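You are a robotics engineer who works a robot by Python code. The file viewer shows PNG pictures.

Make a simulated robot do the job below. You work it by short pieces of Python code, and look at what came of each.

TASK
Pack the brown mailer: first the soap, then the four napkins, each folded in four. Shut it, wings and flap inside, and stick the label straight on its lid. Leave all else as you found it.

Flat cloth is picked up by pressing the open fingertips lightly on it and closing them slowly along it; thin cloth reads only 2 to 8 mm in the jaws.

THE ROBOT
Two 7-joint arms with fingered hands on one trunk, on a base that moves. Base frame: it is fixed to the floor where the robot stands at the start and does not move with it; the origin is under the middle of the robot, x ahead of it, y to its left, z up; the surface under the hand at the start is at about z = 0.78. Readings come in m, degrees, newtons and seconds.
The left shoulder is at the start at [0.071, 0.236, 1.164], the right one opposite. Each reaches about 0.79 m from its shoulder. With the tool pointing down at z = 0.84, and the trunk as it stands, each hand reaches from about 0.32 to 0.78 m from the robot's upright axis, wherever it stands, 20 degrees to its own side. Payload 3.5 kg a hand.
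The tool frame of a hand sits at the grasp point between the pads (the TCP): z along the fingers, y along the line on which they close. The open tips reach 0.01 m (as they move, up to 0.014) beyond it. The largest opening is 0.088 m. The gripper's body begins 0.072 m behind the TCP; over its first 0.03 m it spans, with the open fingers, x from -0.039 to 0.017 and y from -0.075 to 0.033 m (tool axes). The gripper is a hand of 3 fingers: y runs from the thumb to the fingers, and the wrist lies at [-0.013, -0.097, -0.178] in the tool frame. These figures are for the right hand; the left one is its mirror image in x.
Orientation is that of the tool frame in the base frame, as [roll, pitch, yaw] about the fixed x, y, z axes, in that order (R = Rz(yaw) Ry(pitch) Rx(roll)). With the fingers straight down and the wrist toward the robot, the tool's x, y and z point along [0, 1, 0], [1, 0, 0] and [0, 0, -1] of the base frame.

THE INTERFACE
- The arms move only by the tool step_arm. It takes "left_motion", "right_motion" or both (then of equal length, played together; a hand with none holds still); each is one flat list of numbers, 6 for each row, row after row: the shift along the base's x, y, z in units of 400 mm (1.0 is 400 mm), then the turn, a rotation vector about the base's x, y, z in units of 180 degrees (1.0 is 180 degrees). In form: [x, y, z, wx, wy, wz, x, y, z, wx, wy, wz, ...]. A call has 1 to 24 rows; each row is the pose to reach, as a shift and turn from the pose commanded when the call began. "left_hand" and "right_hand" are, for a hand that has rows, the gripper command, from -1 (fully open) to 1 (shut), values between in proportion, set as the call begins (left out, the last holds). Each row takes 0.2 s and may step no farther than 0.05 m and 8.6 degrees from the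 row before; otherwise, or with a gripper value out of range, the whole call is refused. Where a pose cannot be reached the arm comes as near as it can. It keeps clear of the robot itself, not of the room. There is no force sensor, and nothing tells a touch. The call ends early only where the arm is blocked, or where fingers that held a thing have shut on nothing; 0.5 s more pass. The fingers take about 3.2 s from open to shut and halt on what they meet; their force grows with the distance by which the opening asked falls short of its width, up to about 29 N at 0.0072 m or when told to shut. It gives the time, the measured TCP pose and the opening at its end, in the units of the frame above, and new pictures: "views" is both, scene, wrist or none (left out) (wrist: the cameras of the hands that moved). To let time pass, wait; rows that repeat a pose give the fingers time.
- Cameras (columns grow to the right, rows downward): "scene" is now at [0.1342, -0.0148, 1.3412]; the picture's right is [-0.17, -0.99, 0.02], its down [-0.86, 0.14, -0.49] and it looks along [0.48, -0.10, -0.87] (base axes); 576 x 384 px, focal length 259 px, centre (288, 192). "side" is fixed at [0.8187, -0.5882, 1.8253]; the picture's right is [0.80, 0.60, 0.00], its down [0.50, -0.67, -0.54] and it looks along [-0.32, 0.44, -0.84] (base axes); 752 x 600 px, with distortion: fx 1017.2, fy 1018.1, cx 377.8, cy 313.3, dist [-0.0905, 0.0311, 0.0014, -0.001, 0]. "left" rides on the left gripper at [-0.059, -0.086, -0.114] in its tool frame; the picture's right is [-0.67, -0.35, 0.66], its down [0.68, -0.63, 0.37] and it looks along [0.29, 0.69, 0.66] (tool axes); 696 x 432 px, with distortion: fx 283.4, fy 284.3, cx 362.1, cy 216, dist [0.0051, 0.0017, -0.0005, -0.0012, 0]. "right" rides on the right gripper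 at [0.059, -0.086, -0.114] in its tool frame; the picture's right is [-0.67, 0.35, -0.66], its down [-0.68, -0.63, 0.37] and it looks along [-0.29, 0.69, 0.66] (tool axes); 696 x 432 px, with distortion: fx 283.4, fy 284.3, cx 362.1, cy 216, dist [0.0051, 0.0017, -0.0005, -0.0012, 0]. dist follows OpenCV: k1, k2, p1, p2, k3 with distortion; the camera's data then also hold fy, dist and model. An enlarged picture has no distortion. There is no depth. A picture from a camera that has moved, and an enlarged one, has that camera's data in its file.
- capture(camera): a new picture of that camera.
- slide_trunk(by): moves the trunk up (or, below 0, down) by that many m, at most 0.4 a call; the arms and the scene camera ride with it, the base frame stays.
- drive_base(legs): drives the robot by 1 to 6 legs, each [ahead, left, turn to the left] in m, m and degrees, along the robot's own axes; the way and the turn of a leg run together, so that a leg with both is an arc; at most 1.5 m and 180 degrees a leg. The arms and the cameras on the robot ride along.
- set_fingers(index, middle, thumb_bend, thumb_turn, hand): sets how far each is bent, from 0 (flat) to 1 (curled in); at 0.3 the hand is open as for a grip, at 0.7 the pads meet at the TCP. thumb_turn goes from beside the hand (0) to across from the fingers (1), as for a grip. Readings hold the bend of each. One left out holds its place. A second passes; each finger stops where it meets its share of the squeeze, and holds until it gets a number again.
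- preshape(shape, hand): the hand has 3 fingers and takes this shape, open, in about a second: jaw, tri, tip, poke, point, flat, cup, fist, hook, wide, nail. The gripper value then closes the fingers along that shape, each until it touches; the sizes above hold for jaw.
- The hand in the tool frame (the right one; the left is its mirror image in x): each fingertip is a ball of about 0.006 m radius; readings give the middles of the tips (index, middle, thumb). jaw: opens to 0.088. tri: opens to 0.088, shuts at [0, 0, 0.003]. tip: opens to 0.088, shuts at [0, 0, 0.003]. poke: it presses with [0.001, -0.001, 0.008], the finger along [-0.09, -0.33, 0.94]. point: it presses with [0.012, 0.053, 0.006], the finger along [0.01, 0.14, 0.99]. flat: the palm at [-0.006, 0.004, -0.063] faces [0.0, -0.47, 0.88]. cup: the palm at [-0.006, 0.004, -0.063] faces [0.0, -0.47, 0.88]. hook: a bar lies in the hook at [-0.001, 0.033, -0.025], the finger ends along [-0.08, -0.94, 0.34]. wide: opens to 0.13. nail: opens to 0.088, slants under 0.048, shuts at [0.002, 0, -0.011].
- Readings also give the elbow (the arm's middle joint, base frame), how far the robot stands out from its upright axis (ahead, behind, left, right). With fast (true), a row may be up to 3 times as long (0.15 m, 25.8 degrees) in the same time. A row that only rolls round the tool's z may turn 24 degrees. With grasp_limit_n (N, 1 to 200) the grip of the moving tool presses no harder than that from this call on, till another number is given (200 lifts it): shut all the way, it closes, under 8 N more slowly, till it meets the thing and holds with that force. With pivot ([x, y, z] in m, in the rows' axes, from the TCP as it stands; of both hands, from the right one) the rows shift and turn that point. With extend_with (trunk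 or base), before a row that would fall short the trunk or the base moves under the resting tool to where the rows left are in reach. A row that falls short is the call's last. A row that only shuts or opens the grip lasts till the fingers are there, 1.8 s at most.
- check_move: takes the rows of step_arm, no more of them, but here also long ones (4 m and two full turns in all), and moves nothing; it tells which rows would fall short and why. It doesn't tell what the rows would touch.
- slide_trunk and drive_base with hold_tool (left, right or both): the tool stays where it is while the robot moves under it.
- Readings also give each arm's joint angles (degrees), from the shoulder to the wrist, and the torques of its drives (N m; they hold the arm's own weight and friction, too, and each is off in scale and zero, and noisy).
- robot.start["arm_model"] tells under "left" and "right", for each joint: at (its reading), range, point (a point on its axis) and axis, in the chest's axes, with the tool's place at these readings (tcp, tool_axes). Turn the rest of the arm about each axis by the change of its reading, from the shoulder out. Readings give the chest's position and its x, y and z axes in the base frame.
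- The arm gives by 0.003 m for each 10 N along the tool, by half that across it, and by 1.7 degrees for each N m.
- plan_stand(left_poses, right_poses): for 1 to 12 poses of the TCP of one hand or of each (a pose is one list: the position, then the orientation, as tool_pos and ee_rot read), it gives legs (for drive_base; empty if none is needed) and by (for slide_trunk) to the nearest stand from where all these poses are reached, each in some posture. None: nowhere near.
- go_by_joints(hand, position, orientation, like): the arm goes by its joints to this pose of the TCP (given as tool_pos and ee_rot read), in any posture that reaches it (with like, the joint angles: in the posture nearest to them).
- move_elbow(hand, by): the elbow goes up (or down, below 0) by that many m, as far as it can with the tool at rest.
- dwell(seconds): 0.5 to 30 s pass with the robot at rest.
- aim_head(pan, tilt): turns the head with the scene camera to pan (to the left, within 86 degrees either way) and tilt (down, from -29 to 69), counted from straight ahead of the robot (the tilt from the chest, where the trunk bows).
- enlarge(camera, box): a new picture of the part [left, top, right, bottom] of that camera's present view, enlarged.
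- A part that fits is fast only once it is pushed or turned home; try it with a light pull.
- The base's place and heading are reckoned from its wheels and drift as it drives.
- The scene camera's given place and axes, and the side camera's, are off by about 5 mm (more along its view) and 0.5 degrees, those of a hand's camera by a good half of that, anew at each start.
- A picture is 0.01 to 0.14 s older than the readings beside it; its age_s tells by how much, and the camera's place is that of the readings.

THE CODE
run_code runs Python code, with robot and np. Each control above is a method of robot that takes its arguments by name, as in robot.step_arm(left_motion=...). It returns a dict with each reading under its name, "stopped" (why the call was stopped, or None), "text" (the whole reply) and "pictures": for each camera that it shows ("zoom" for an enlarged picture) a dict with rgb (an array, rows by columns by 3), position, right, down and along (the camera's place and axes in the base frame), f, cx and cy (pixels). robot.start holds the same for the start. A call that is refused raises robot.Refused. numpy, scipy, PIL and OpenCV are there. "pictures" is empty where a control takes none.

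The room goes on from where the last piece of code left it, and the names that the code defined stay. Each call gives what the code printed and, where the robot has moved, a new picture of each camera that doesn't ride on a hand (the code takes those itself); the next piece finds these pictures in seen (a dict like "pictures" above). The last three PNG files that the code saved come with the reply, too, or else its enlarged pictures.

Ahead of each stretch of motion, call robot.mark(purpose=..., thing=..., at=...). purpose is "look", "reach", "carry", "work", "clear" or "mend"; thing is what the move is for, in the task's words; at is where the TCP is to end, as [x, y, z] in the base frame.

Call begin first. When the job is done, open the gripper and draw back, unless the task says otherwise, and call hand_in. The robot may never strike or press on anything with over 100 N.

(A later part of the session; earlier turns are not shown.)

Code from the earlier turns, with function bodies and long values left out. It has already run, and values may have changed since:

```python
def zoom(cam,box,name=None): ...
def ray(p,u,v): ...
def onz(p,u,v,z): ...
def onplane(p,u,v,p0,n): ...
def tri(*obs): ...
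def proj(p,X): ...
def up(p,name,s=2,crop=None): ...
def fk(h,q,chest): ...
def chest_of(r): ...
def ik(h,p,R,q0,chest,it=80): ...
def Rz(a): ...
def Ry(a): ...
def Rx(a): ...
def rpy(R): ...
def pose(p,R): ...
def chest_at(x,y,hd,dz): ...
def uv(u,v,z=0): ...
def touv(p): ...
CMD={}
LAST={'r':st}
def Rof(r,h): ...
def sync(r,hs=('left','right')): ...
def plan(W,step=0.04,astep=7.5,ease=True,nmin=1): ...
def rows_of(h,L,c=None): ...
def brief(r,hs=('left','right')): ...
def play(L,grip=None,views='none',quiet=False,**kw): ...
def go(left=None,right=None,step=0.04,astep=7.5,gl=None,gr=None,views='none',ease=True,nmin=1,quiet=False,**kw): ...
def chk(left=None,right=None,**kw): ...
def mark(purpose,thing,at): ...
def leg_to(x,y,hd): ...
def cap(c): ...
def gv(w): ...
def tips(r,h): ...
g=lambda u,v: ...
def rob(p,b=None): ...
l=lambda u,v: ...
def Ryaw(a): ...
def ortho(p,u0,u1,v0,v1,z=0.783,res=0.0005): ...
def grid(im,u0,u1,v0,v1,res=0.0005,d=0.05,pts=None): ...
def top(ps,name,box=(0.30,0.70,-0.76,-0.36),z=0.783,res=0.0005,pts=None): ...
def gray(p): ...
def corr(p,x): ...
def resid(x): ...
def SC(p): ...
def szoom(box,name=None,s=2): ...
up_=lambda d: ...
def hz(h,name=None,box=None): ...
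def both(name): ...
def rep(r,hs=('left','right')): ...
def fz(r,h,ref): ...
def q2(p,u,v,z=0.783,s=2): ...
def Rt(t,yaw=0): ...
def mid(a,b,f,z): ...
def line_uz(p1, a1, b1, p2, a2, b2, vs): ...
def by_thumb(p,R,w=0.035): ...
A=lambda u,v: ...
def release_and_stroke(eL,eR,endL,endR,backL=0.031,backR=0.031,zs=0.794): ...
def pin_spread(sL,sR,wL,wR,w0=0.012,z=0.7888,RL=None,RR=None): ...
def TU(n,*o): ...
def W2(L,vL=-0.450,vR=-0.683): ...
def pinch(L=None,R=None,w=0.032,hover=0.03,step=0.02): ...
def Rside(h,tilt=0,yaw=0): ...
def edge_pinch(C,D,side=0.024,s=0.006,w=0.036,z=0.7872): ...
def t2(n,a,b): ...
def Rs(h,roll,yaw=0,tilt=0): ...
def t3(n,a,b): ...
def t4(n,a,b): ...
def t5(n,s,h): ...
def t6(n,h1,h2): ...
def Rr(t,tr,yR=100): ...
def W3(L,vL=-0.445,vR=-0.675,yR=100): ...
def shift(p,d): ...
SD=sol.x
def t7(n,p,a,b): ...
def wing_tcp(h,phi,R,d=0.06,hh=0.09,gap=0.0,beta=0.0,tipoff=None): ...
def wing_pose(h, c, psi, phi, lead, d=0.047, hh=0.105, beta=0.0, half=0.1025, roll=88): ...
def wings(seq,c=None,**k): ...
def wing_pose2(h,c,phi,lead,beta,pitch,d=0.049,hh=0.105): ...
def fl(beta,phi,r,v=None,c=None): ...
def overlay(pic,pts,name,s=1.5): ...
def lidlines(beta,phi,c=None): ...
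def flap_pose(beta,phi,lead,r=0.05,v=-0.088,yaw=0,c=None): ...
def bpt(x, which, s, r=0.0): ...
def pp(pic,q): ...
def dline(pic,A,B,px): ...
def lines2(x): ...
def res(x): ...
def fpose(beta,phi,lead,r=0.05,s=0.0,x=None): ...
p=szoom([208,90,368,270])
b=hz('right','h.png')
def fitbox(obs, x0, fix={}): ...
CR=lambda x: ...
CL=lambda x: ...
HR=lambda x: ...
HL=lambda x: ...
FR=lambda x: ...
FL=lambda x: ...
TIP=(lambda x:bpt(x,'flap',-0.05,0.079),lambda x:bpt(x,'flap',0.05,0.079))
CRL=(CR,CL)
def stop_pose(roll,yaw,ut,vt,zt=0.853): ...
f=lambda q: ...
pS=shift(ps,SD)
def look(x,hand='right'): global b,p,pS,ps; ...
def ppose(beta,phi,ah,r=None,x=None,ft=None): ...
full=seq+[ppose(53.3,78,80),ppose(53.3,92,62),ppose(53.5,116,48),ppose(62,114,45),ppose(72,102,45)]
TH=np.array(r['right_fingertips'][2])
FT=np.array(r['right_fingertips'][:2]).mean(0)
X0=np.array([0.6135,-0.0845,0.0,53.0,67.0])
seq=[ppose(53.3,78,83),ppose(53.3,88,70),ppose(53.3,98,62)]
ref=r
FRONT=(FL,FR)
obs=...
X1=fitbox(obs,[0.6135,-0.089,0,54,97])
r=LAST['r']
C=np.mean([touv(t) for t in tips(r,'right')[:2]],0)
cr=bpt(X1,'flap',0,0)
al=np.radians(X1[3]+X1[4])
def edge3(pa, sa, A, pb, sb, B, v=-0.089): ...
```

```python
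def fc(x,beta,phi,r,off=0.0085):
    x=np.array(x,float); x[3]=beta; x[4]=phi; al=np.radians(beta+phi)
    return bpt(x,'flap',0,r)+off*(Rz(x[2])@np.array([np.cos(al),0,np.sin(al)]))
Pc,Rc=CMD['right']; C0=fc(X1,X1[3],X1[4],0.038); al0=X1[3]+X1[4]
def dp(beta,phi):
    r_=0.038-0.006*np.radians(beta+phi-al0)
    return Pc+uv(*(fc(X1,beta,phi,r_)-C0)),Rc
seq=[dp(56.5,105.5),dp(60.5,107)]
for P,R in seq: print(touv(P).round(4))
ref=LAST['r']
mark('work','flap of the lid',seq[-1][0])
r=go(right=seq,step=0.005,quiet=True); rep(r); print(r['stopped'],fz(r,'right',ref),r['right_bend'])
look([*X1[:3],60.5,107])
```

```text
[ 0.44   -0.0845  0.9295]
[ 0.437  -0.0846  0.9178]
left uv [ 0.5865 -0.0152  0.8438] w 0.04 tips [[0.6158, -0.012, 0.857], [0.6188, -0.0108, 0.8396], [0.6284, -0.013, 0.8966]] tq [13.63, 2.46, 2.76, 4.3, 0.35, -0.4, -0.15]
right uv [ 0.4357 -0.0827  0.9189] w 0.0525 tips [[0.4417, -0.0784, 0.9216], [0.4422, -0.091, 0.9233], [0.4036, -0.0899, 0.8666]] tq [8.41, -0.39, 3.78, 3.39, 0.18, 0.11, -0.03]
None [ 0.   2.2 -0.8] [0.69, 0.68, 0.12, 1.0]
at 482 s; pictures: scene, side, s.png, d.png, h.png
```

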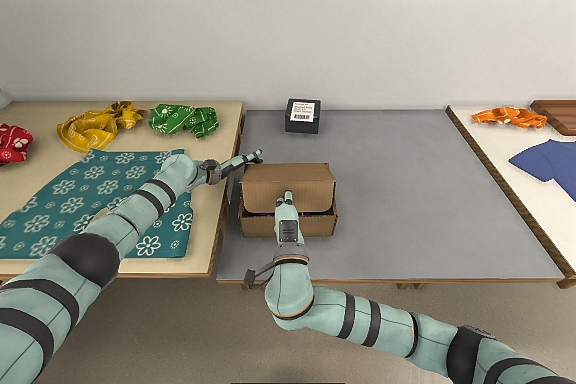

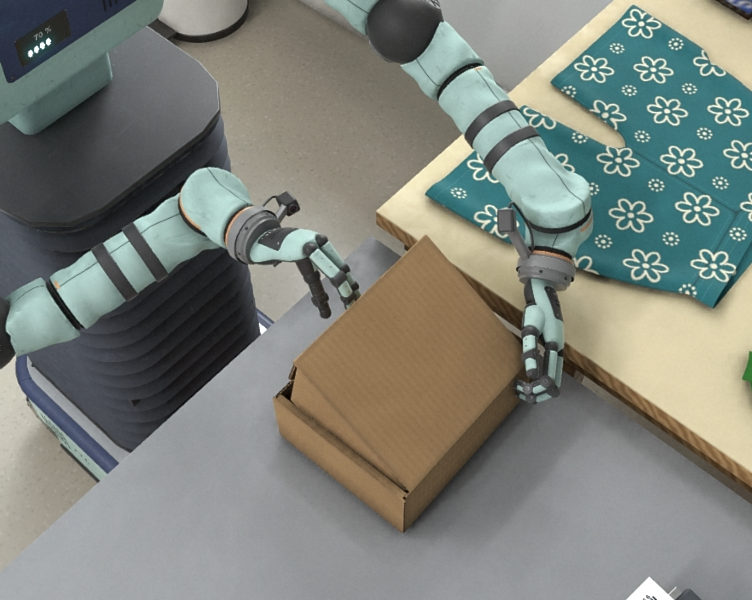

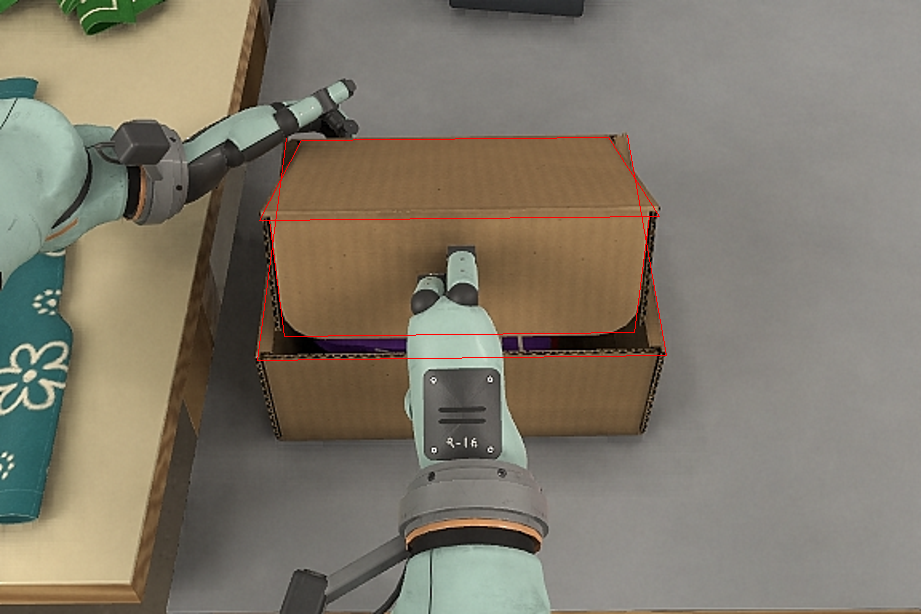

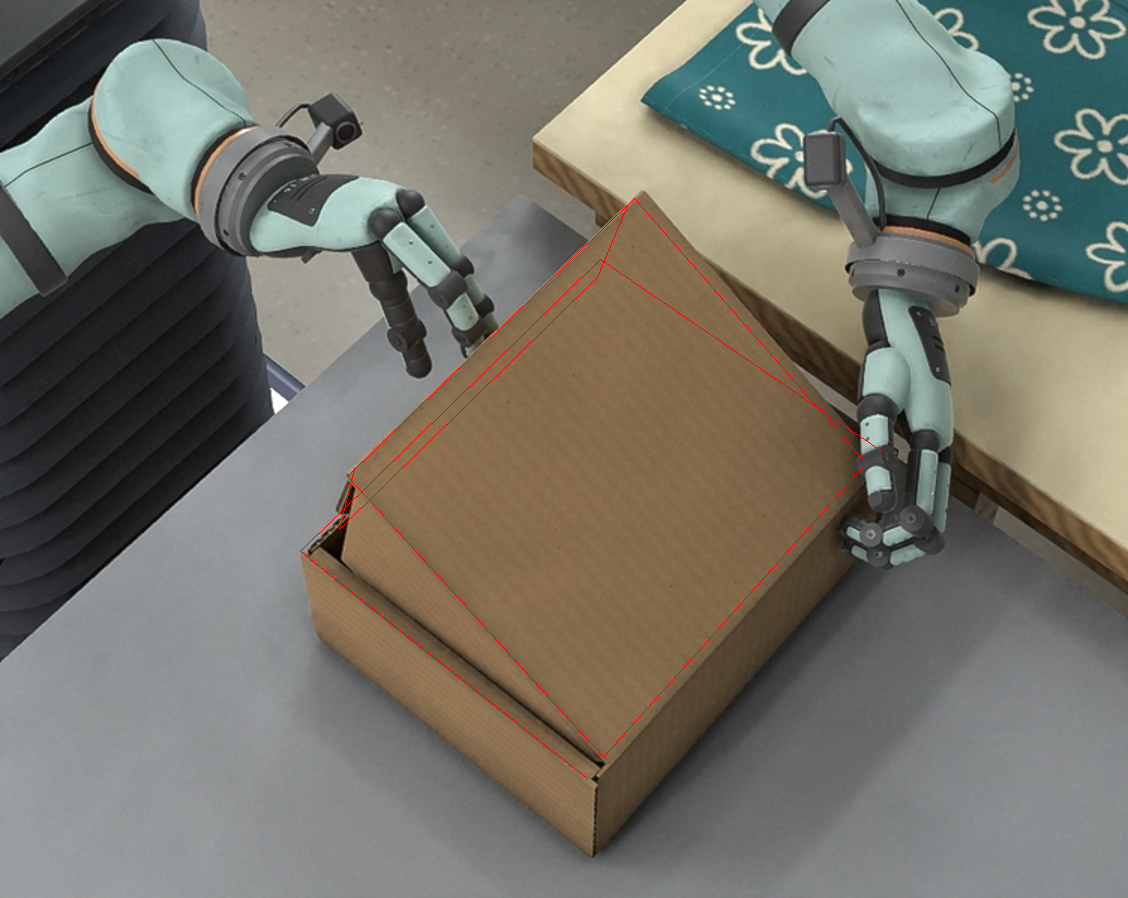

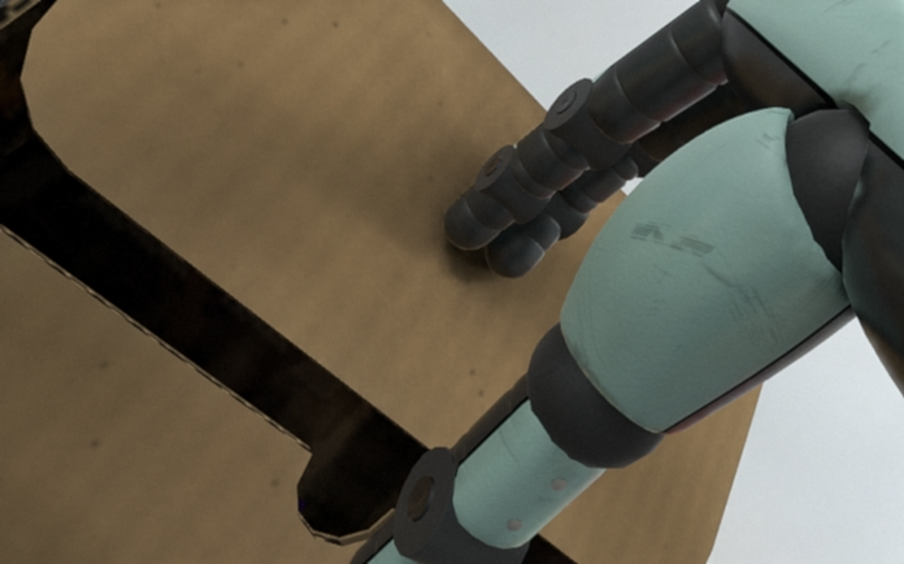

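```python
print('tip',edge3(p,1.6,[(340,336.5),(580,335)],b,1.3,[(100,197),(400,428)]),'rim',edge3(p,1.6,[(300,356),(620,352)],b,1.3,[(30,250),(280,428)]),'crease',edge3(p,1.6,[(262,213),(659,209)],b,1.3,[(445,5),(620,192)]))
zz=szoom([225,185,305,235],'s.png',s=2)
```

```text
tip [ 0.439  -0.089   0.8795] rim [ 0.4354 -0.089   0.8672] crease [ 0.4593 -0.089   0.9593]
at 482 s; pictures: s.png
```

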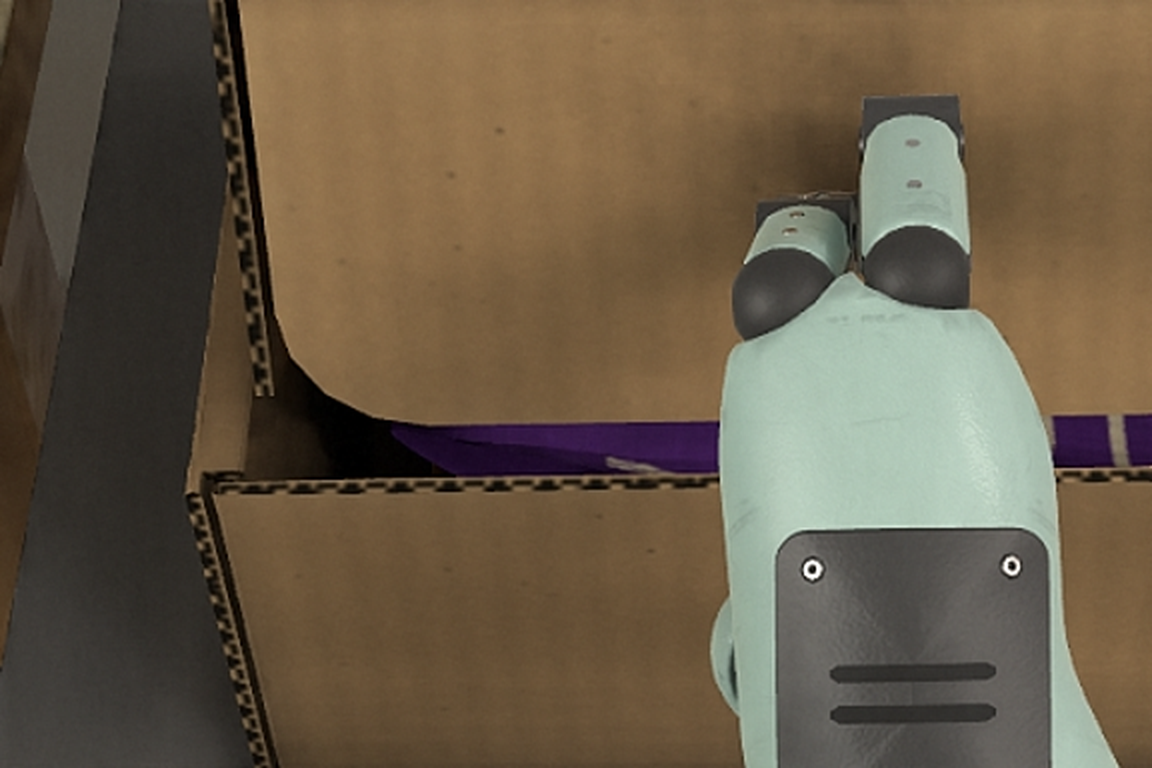

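```python
seq=[dp(62,109.3),dp(65.5,109.3),dp(69,106.5),dp(73,102.5)]
for P,R in seq: print(touv(P).round(4))
ref=LAST['r']
mark('work','flap of the lid',seq[-1][0])
r=go(right=seq,step=0.005,quiet=True); rep(r); print(r['stopped'],fz(r,'right',ref),r['right_bend'])
look([*X1[:3],72,101])
```

```text
[ 0.4371 -0.0846  0.9132]
[ 0.4345 -0.0846  0.9031]
[ 0.4308 -0.0847  0.8931]
[ 0.4268 -0.0848  0.8815]
left uv [ 0.5863 -0.0159  0.8435] w 0.0397 tips [[0.6156, -0.0126, 0.8567], [0.6187, -0.0114, 0.8393], [0.6283, -0.0137, 0.8963]] tq [13.95, 3.07, 3.27, 3.54, 0.33, -0.18, -0.12]
right uv [ 0.4263 -0.0833  0.8821] w 0.0528 tips [[0.4323, -0.0789, 0.8848], [0.4328, -0.0915, 0.8865], [0.3917, -0.0903, 0.8295]] tq [7.67, -2.08, 3.11, 4.32, -0.21, -0.03, 0.03]
None [ 4.7 -0.5 -1.3] [0.69, 0.68, 0.09, 1.0]
at 485 s; pictures: scene, side, s.png, d.png, h.png
```

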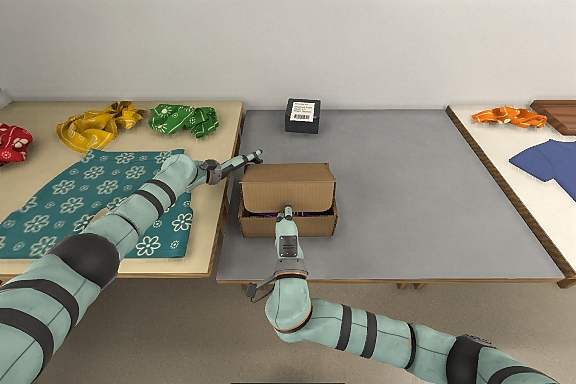

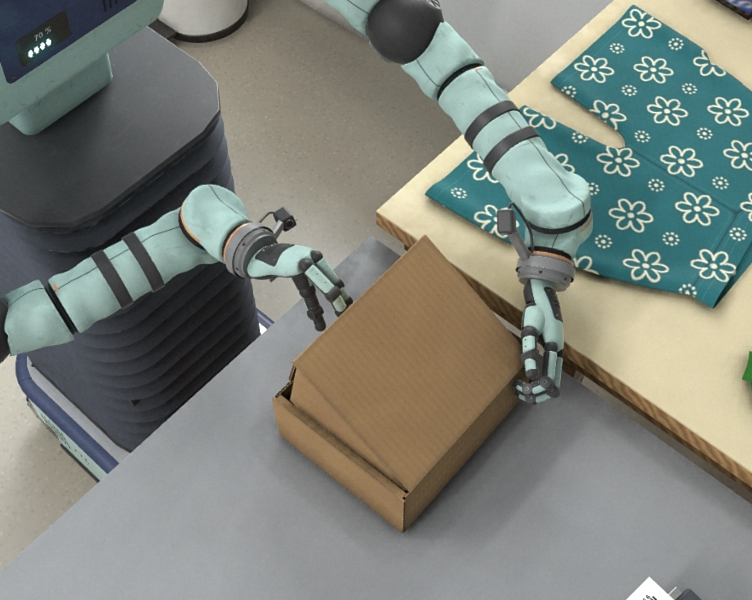

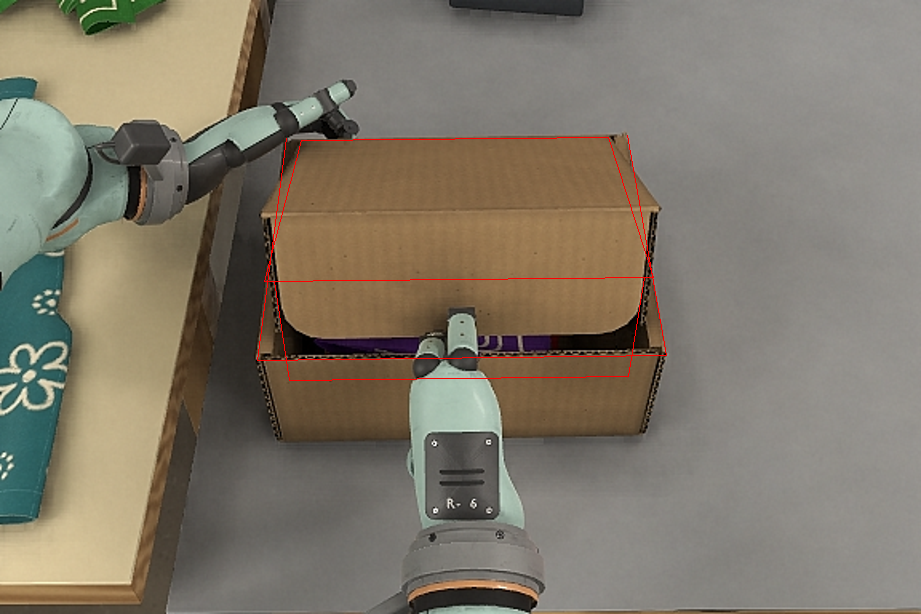

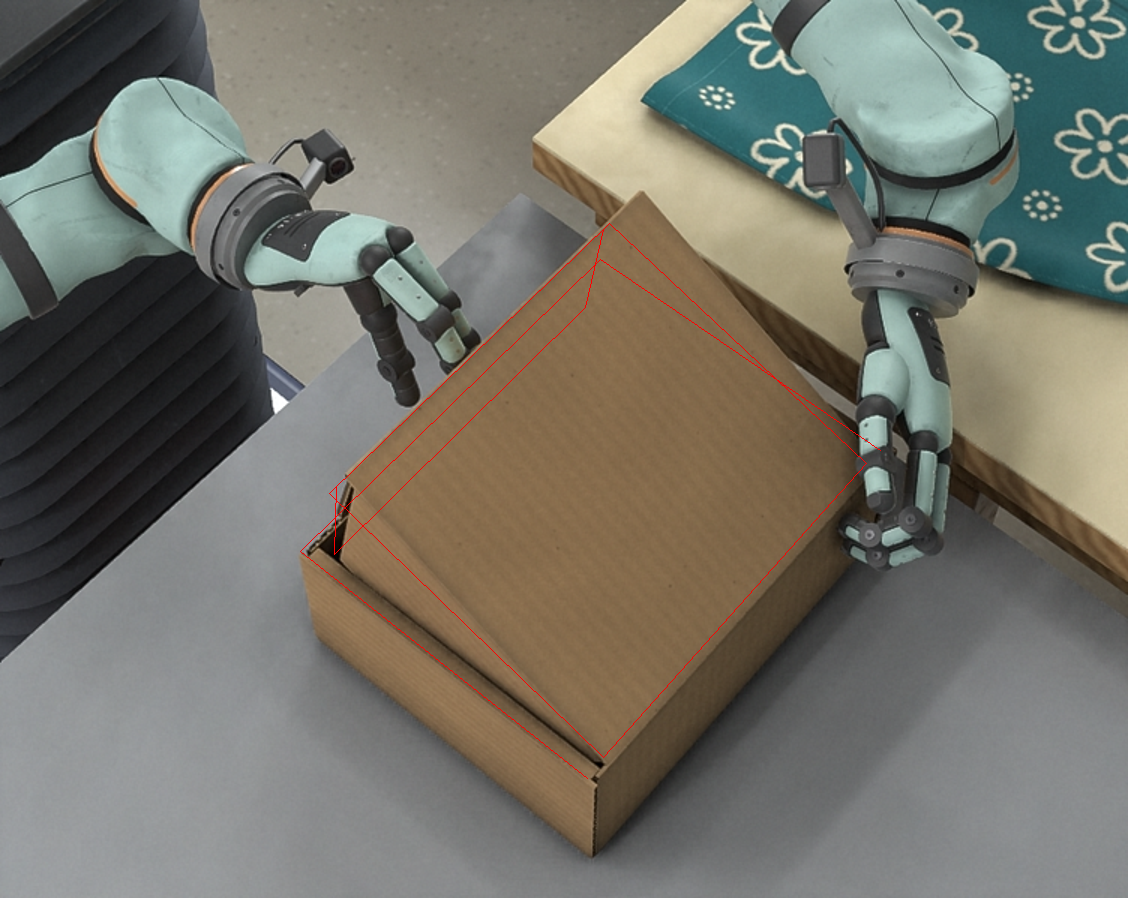

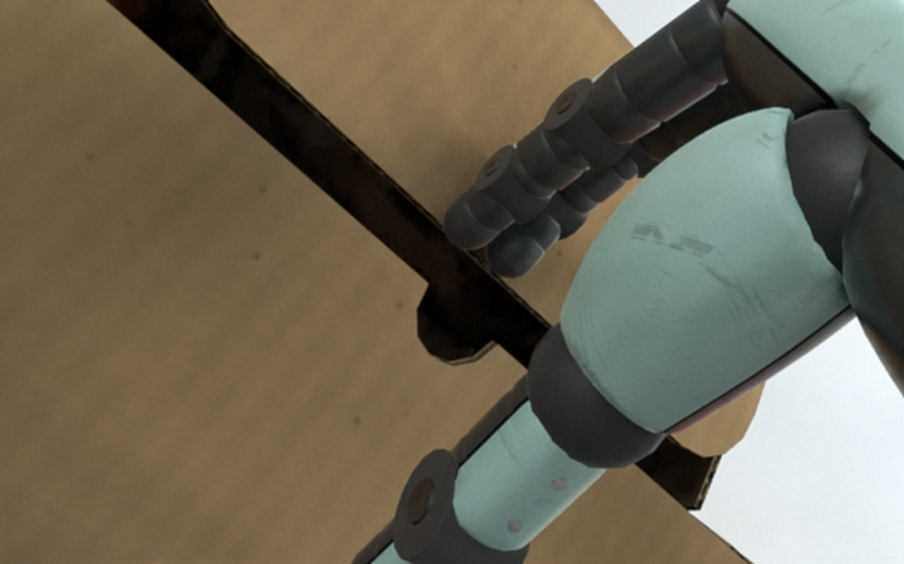

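```python
print('tip',edge3(p,1.6,[(340,338),(580,335)],b,1.3,[(260,60),(530,308)]),'rim',edge3(p,1.6,[(300,357.5),(620,353.5)],b,1.3,[(110,3),(420,275)]))
zz=szoom([255,185,325,232],'s.png',s=1.8)
z3=hz('right','h.png',[300,225,400,325])
z4=hz('left','d.png',[330,150,600,350])
```

```text
tip [ 0.4378 -0.089   0.8806] rim [ 0.4331 -0.089   0.8691]
at 485 s; pictures: s.png, h.png, d.png
```

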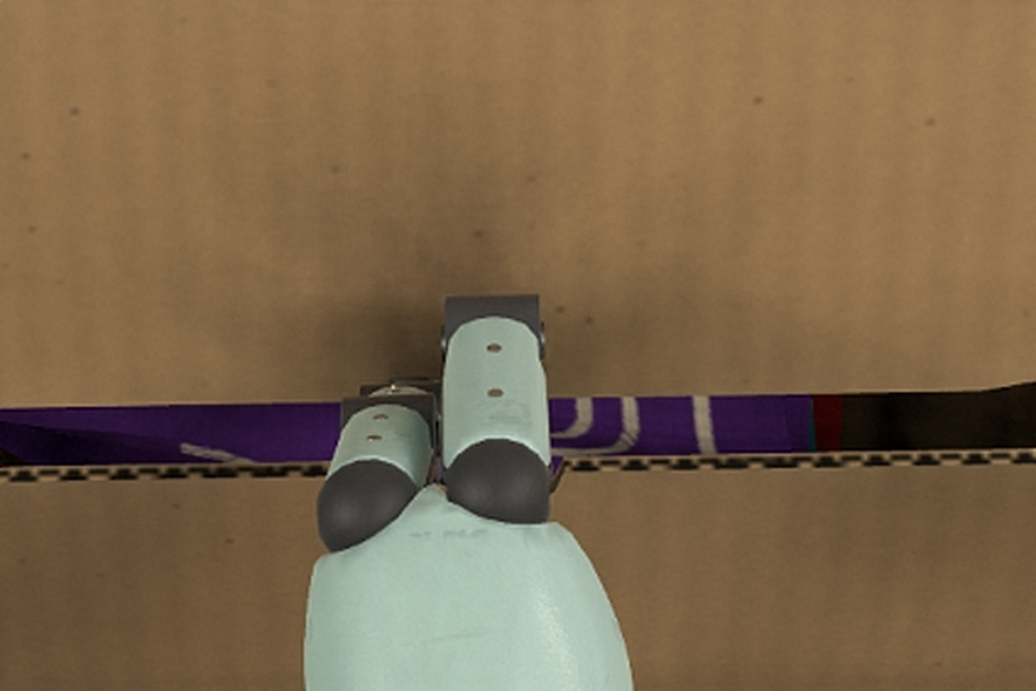

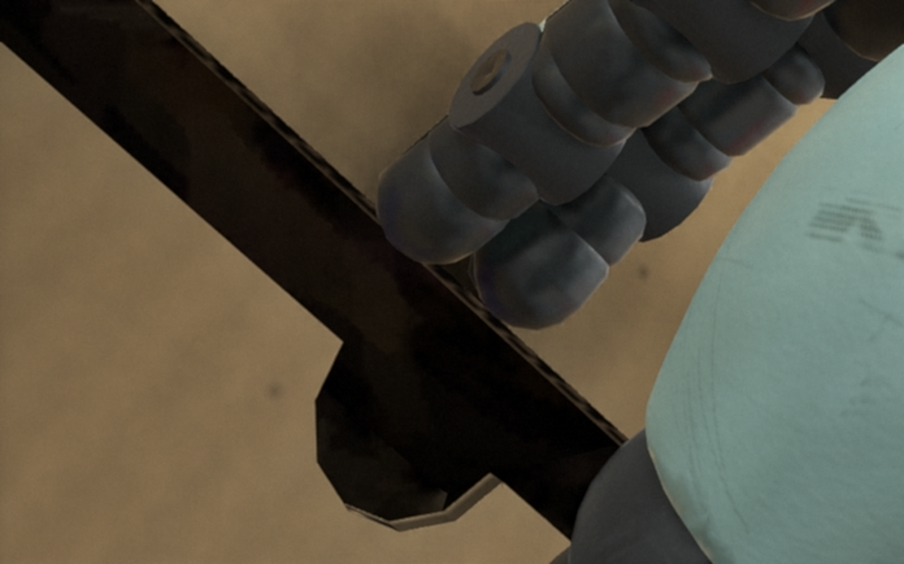

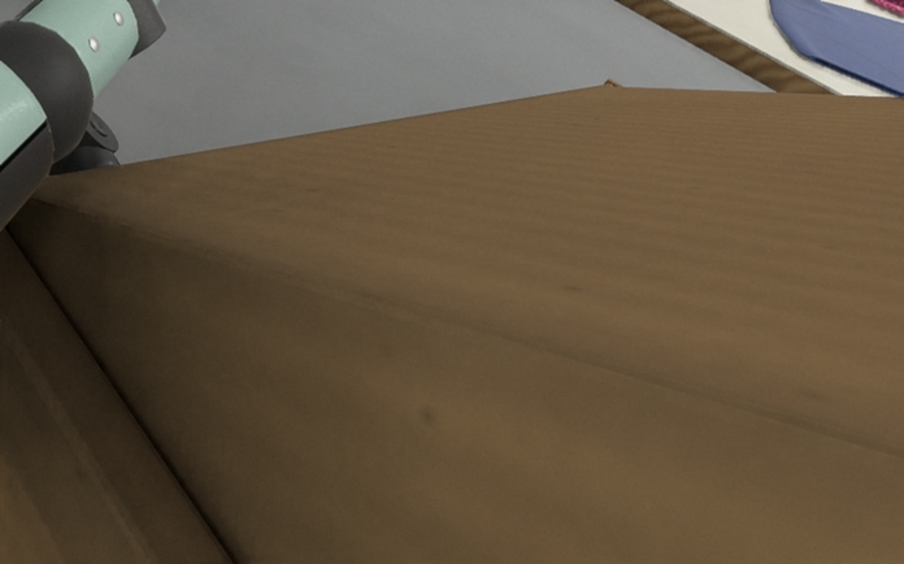

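```python
Pc,Rc=CMD['right']
W=[(Pc+uv(-0.022,0,0.012),Rc),(uv(0.39,-0.087,0.935),Rt(-48,1)),(uv(0.41,-0.089,0.972),Rt(-35,1)),(uv(0.445,-0.090,0.972),Rt(-27,1))]
r=chk(right=W+[(uv(0.472,-0.09,0.932),Rt(-25,1)),(uv(0.465,-0.09,0.895),Rt(-36,1)),(uv(0.445,-0.09,0.86),Rt(-30,1))],step=0.02)
if 'fall short' not in r['text']:
    mark('reach','lid and its flap',W[-1][0])
    r=go(right=W,step=0.02,gr=gv(0.080),quiet=True); rep(r); brief(r,['right']); print(r['stopped'],r['right_bend'],r['right_fingertips'])
look([*X1[:3],60,100])
```

```text
15 rows; every row is in reach
left uv [ 0.5864 -0.0148  0.8444] w 0.0397 tips [[0.6148, -0.0112, 0.8568], [0.6188, -0.0105, 0.8401], [0.6286, -0.0118, 0.897]] tq [12.89, 2.87, 2.57, 3.7, 0.01, -0.23, -0.17]
right uv [ 0.4444 -0.0884  0.9728] w 0.0803 tips [[0.4849, -0.0832, 0.9888], [0.4858, -0.0974, 0.9897], [0.4041, -0.0888, 0.9507]] tq [9.35, -1.87, 1.94, 3.97, -0.26, 0.36, 0.09]
right [0.435, -0.1268, 0.9728] [153.5, -0.3, 85.9] w 0.0803 q [40.3, 2.9, -36.7, 115.8, 13.9, -113.1, 78.4] elb [0.147, -0.318, 0.91]
None [0.34, 0.34, 0.33, 0.98] [[0.0047, 0.0435, 0.0038], [-0.0096, 0.0445, 0.0033], [0.0001, -0.0459, 0.0018]]
at 487 s; pictures: scene, side, s.png, d.png, h.png
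```

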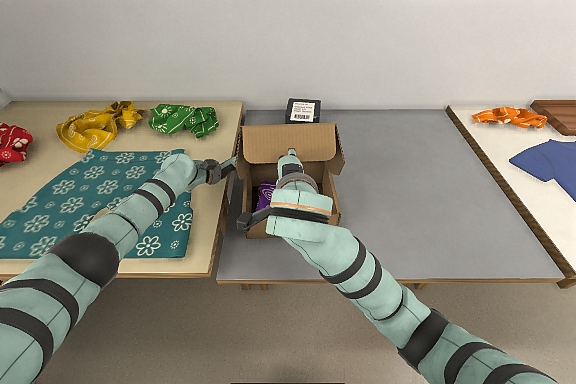

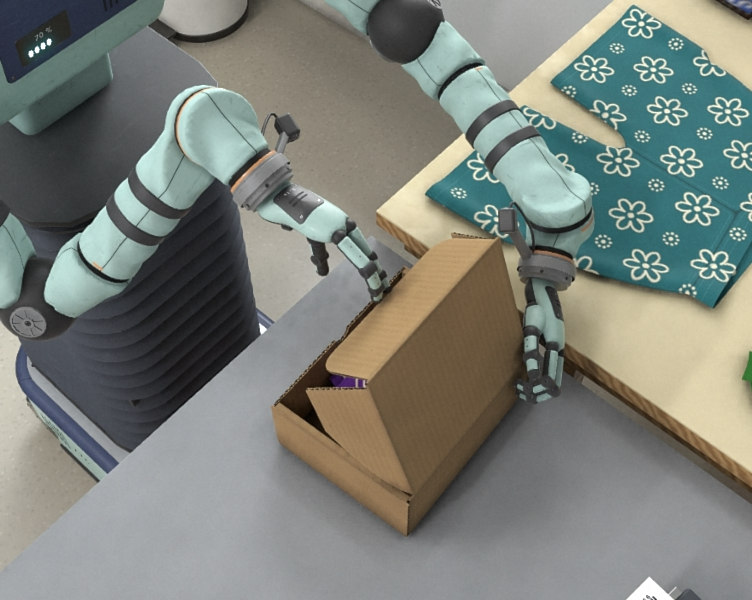

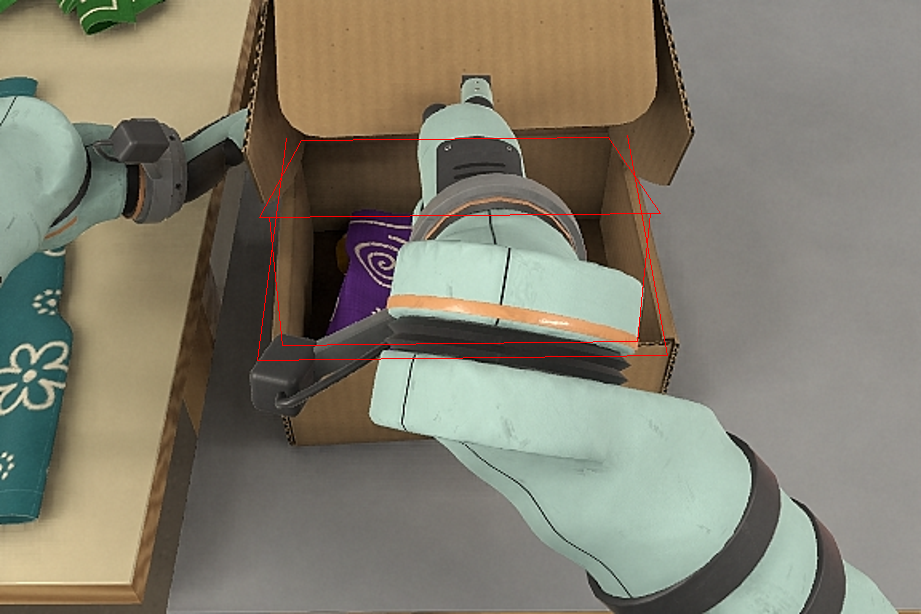

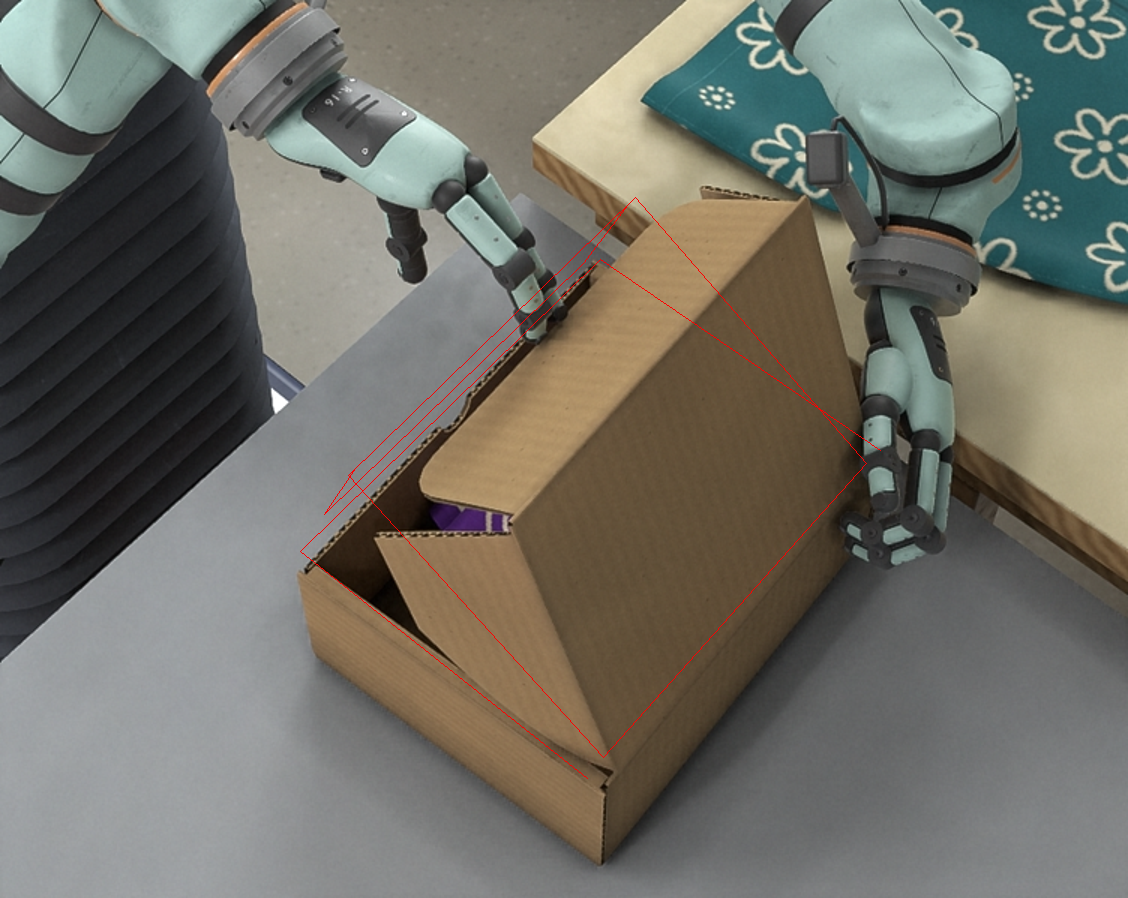

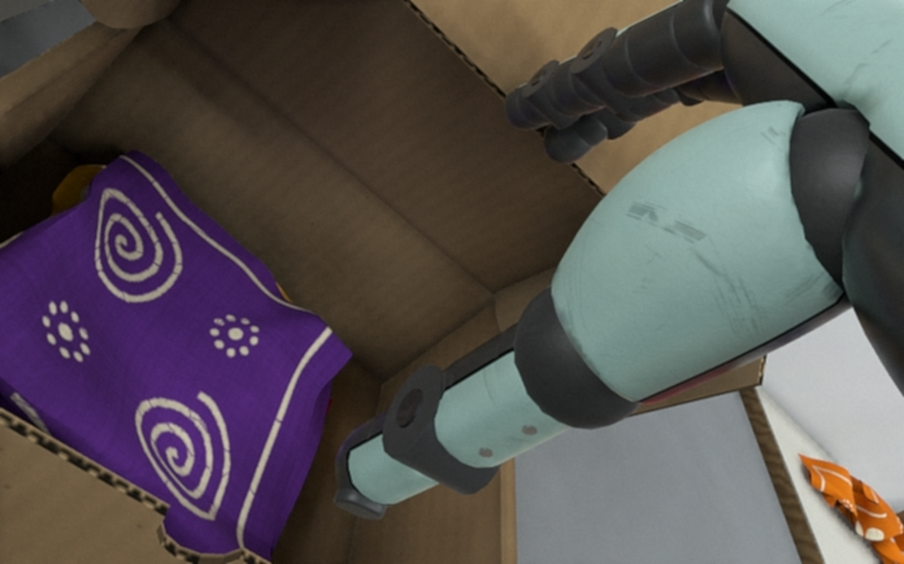

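```python
p=szoom([208,105,368,255]); up(p,'s.png',1.6)
obs=[(pS,1.5,(514,521),CR,1),(pS,1.5,(805,197),CL,1),(pS,1.5,(612,770),HR,1),(pS,1.5,(300,575),FR,1),(pS,1.5,(596,263),FL,.7),
     (pS,1.5,(470,420),TIP,1),(pS,1.5,(620,255),TIP,1),(b,1.3,(410,5),TIP,.5),(b,1.3,(598,190),TIP,.5),(b,1.3,(5,412),FRONT,.5),(b,1.3,(160,507),FRONT,.5)]
X2=fitbox(obs,[0.615,-0.089,4,17,100])
print('tip',bpt(X2,'flap',0,0.079),'crease',bpt(X2,'flap',0,0))
overlay(p,lines2(X2),'s.png',1.6)
z3=hz('right','h.png',[340,170,460,270])
z4=hz('left','d.png',[250,50,650,400])
```

```text
[  0.6134  -0.0879   3.6926  19.1899 107.6638] [-0.8  0.6 -4.3  3.2  2.  -2.9  1.5 -4.1 -3.6  0.5 -0.1 -1.9 -1.7 -1.1  0.1  2.1]
tip [ 0.4926 -0.0957  0.9868] crease [ 0.5556 -0.0916  1.0342]
at 487 s; pictures: s.png, h.png, d.png
```

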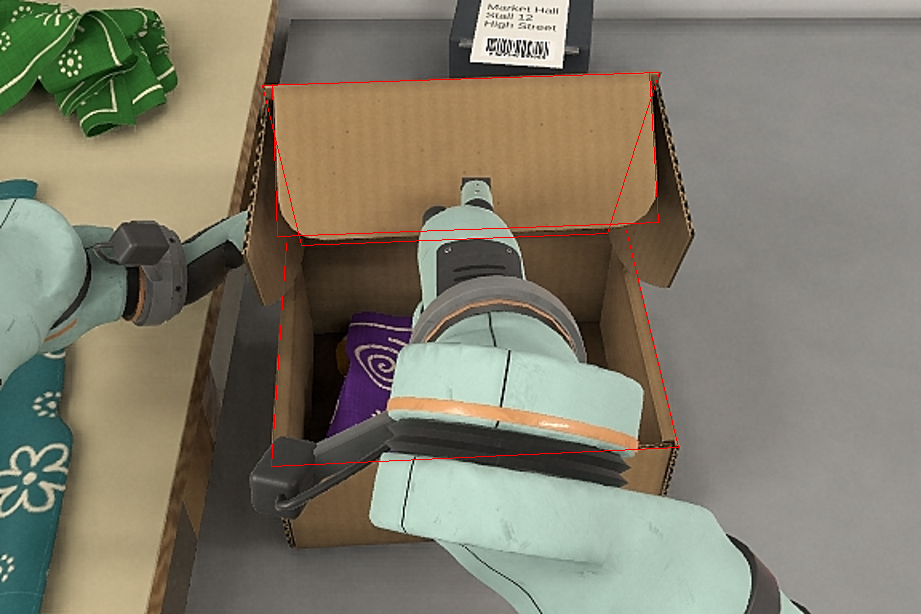

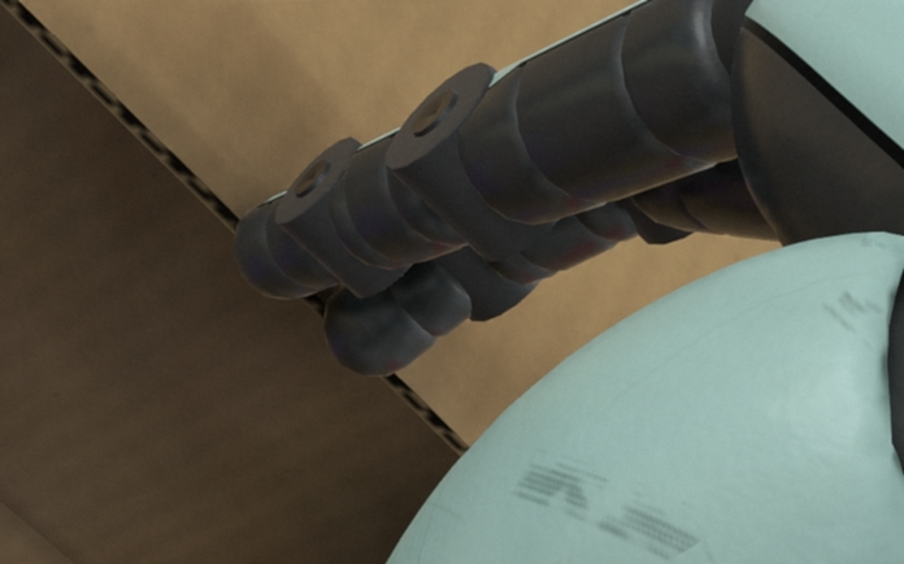

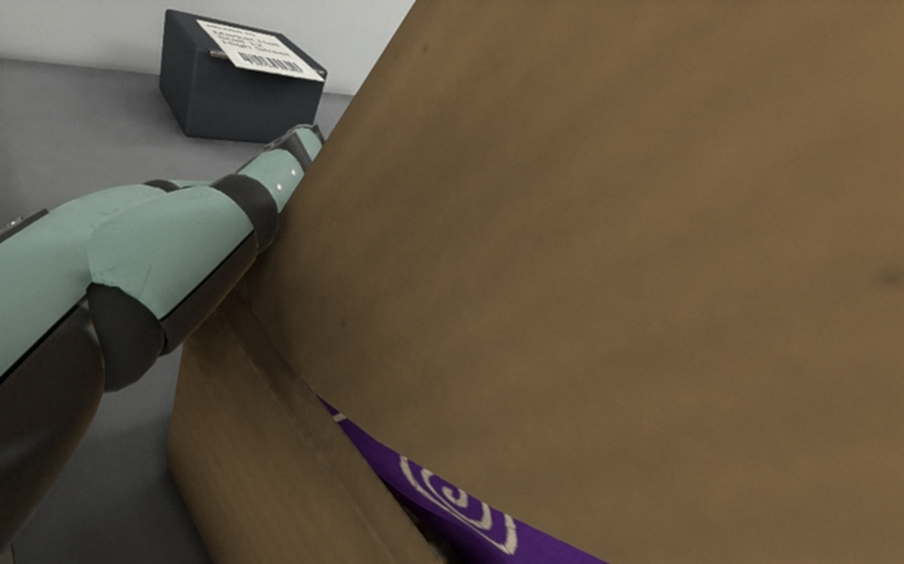

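```python
def wp(h,x,phi,lead,beta,pitch=2,d=0.049,hh=0.10):
    c=(x[0],x[1]); p_,R=wing_pose(h,c,x[2],phi,lead,d=d,hh=hh,beta=beta); Xp=p_+R@np.array([0,-0.001,0.003])
    R2=wing_pose(h,c,x[2],phi,lead,d=d,hh=hh,beta=pitch)[1]
    return Xp-R2@np.array([0,-0.001,0.003]),R2
Pc,Rc=CMD['right']; PL,RL=CMD['left']
aR=wp('right',X2,77,-6,19,d=0.135); aL=wp('left',X2,77,-10,19,d=0.135)
aR=(aR[0]+up_(0.01),aR[1]); aL=(aL[0]+uv(0,0.03,0.015),aL[1])
print(touv(aR[0]),touv(aL[0]))
from scipy.spatial.transform import Rotation as Rot, Slerp
def mixR(A,B,t): return Slerp([0,1],Rot.from_matrix([A,B]))(t).as_matrix()
WR=[(Pc+uv(-0.03,0,-0.004),Rc),(uv(0.40,-0.11,0.968),mixR(Rc,aR[1],0.15)),(uv(0.41,-0.18,0.96),mixR(Rc,aR[1],0.6)),aR]
WL=[(PL+uv(0.007,0.03,0.008),RL),(PL+uv(0.0,0.085,0.04),RL),(uv(0.50,0.11,0.925),mixR(RL,aL[1],0.55)),aL]
r=chk(left=WL,right=WR,step=0.03)
r2=chk(left=WL+[wp('left',X2,77,-10,19),wp('left',X2,92,-21,19),wp('left',X2,91,-20,36)],right=WR+[wp('right',X2,77,-6,19),wp('right',X2,92,-21,19),wp('right',X2,91,-20,36)],step=0.03)
```

```text
[ 0.4629 -0.2327  0.9297] [0.4457 0.0665 0.9347]
16 rows; ['every row is in reach']
21 rows; ['every row is in reach']
at 487 s; pictures: scene, side
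```

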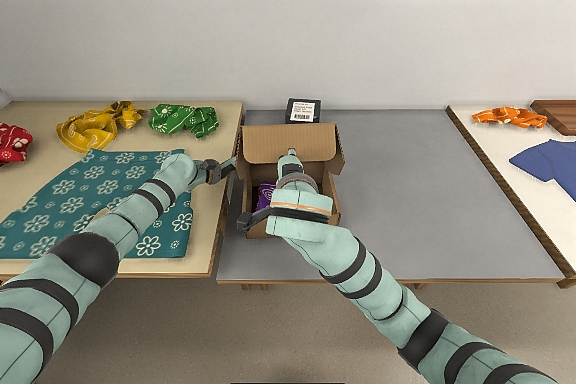

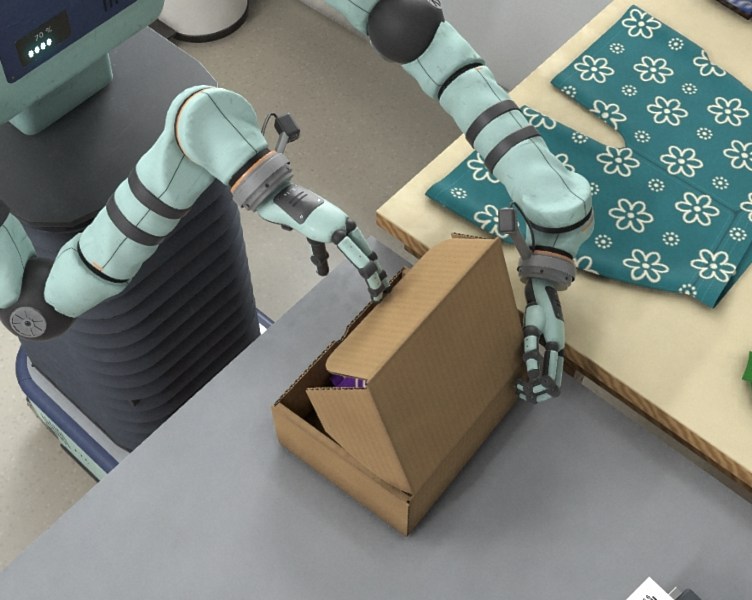

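```python
mark('mend','wings of the lid',aR[0])
r=go(left=WL,right=WR,step=0.03,gr=gv(0.040),quiet=True); rep(r); brief(r); print(r['stopped'])
r=robot.preshape(shape='jaw',hand='left'); LAST['r']=r; print(r['left_width'],r['left_fingertips'])
ps=zoom('side',[200,150,580,550]); pS=shift(ps,SD); p=szoom([208,105,368,255])
overlay(p,lines2(X2),'s.png',1.6); overlay(pS,lines2(X2),'d.png',1.5)
a,b=both('h.png')
```

```text
left uv [0.4463 0.0645 0.9342] w 0.0397 tips [[0.4417, 0.0945, 0.9413], [0.449, 0.0963, 0.9258], [0.4265, 0.1137, 0.976]] tq [8.02, 1.63, 4.26, 4.32, -0.55, -0.29, -0.09]
right uv [ 0.4633 -0.2308  0.9305] w 0.0397 tips [[0.4774, -0.2529, 0.9352], [0.4773, -0.2537, 0.9224], [0.4553, -0.2046, 0.9305]] tq [6.05, -1.51, 0.91, 5.52, -0.37, 0.11, 0.0]
left [0.4502, 0.0254, 0.9342] [105.4, 89.3, 80.8] w 0.0397 q [29.9, 36.7, -57.1, 116.5, 94.7, 104.9, -38.0] elb [0.152, 0.283, 0.924]
right [0.4414, -0.2703, 0.9305] [95.9, -89.0, 102.2] w 0.0397 q [9.2, 9.2, -28.0, 111.9, -49.8, -58.5, 171.0] elb [-0.007, -0.365, 0.854]
None
0.0789 [[-0.0046, 0.0462, 0.002], [0.0088, 0.0483, 0.0023], [-0.0071, -0.0451, 0.0032]]
at 493 s; pictures: scene, side, s.png, d.png, h.png
```

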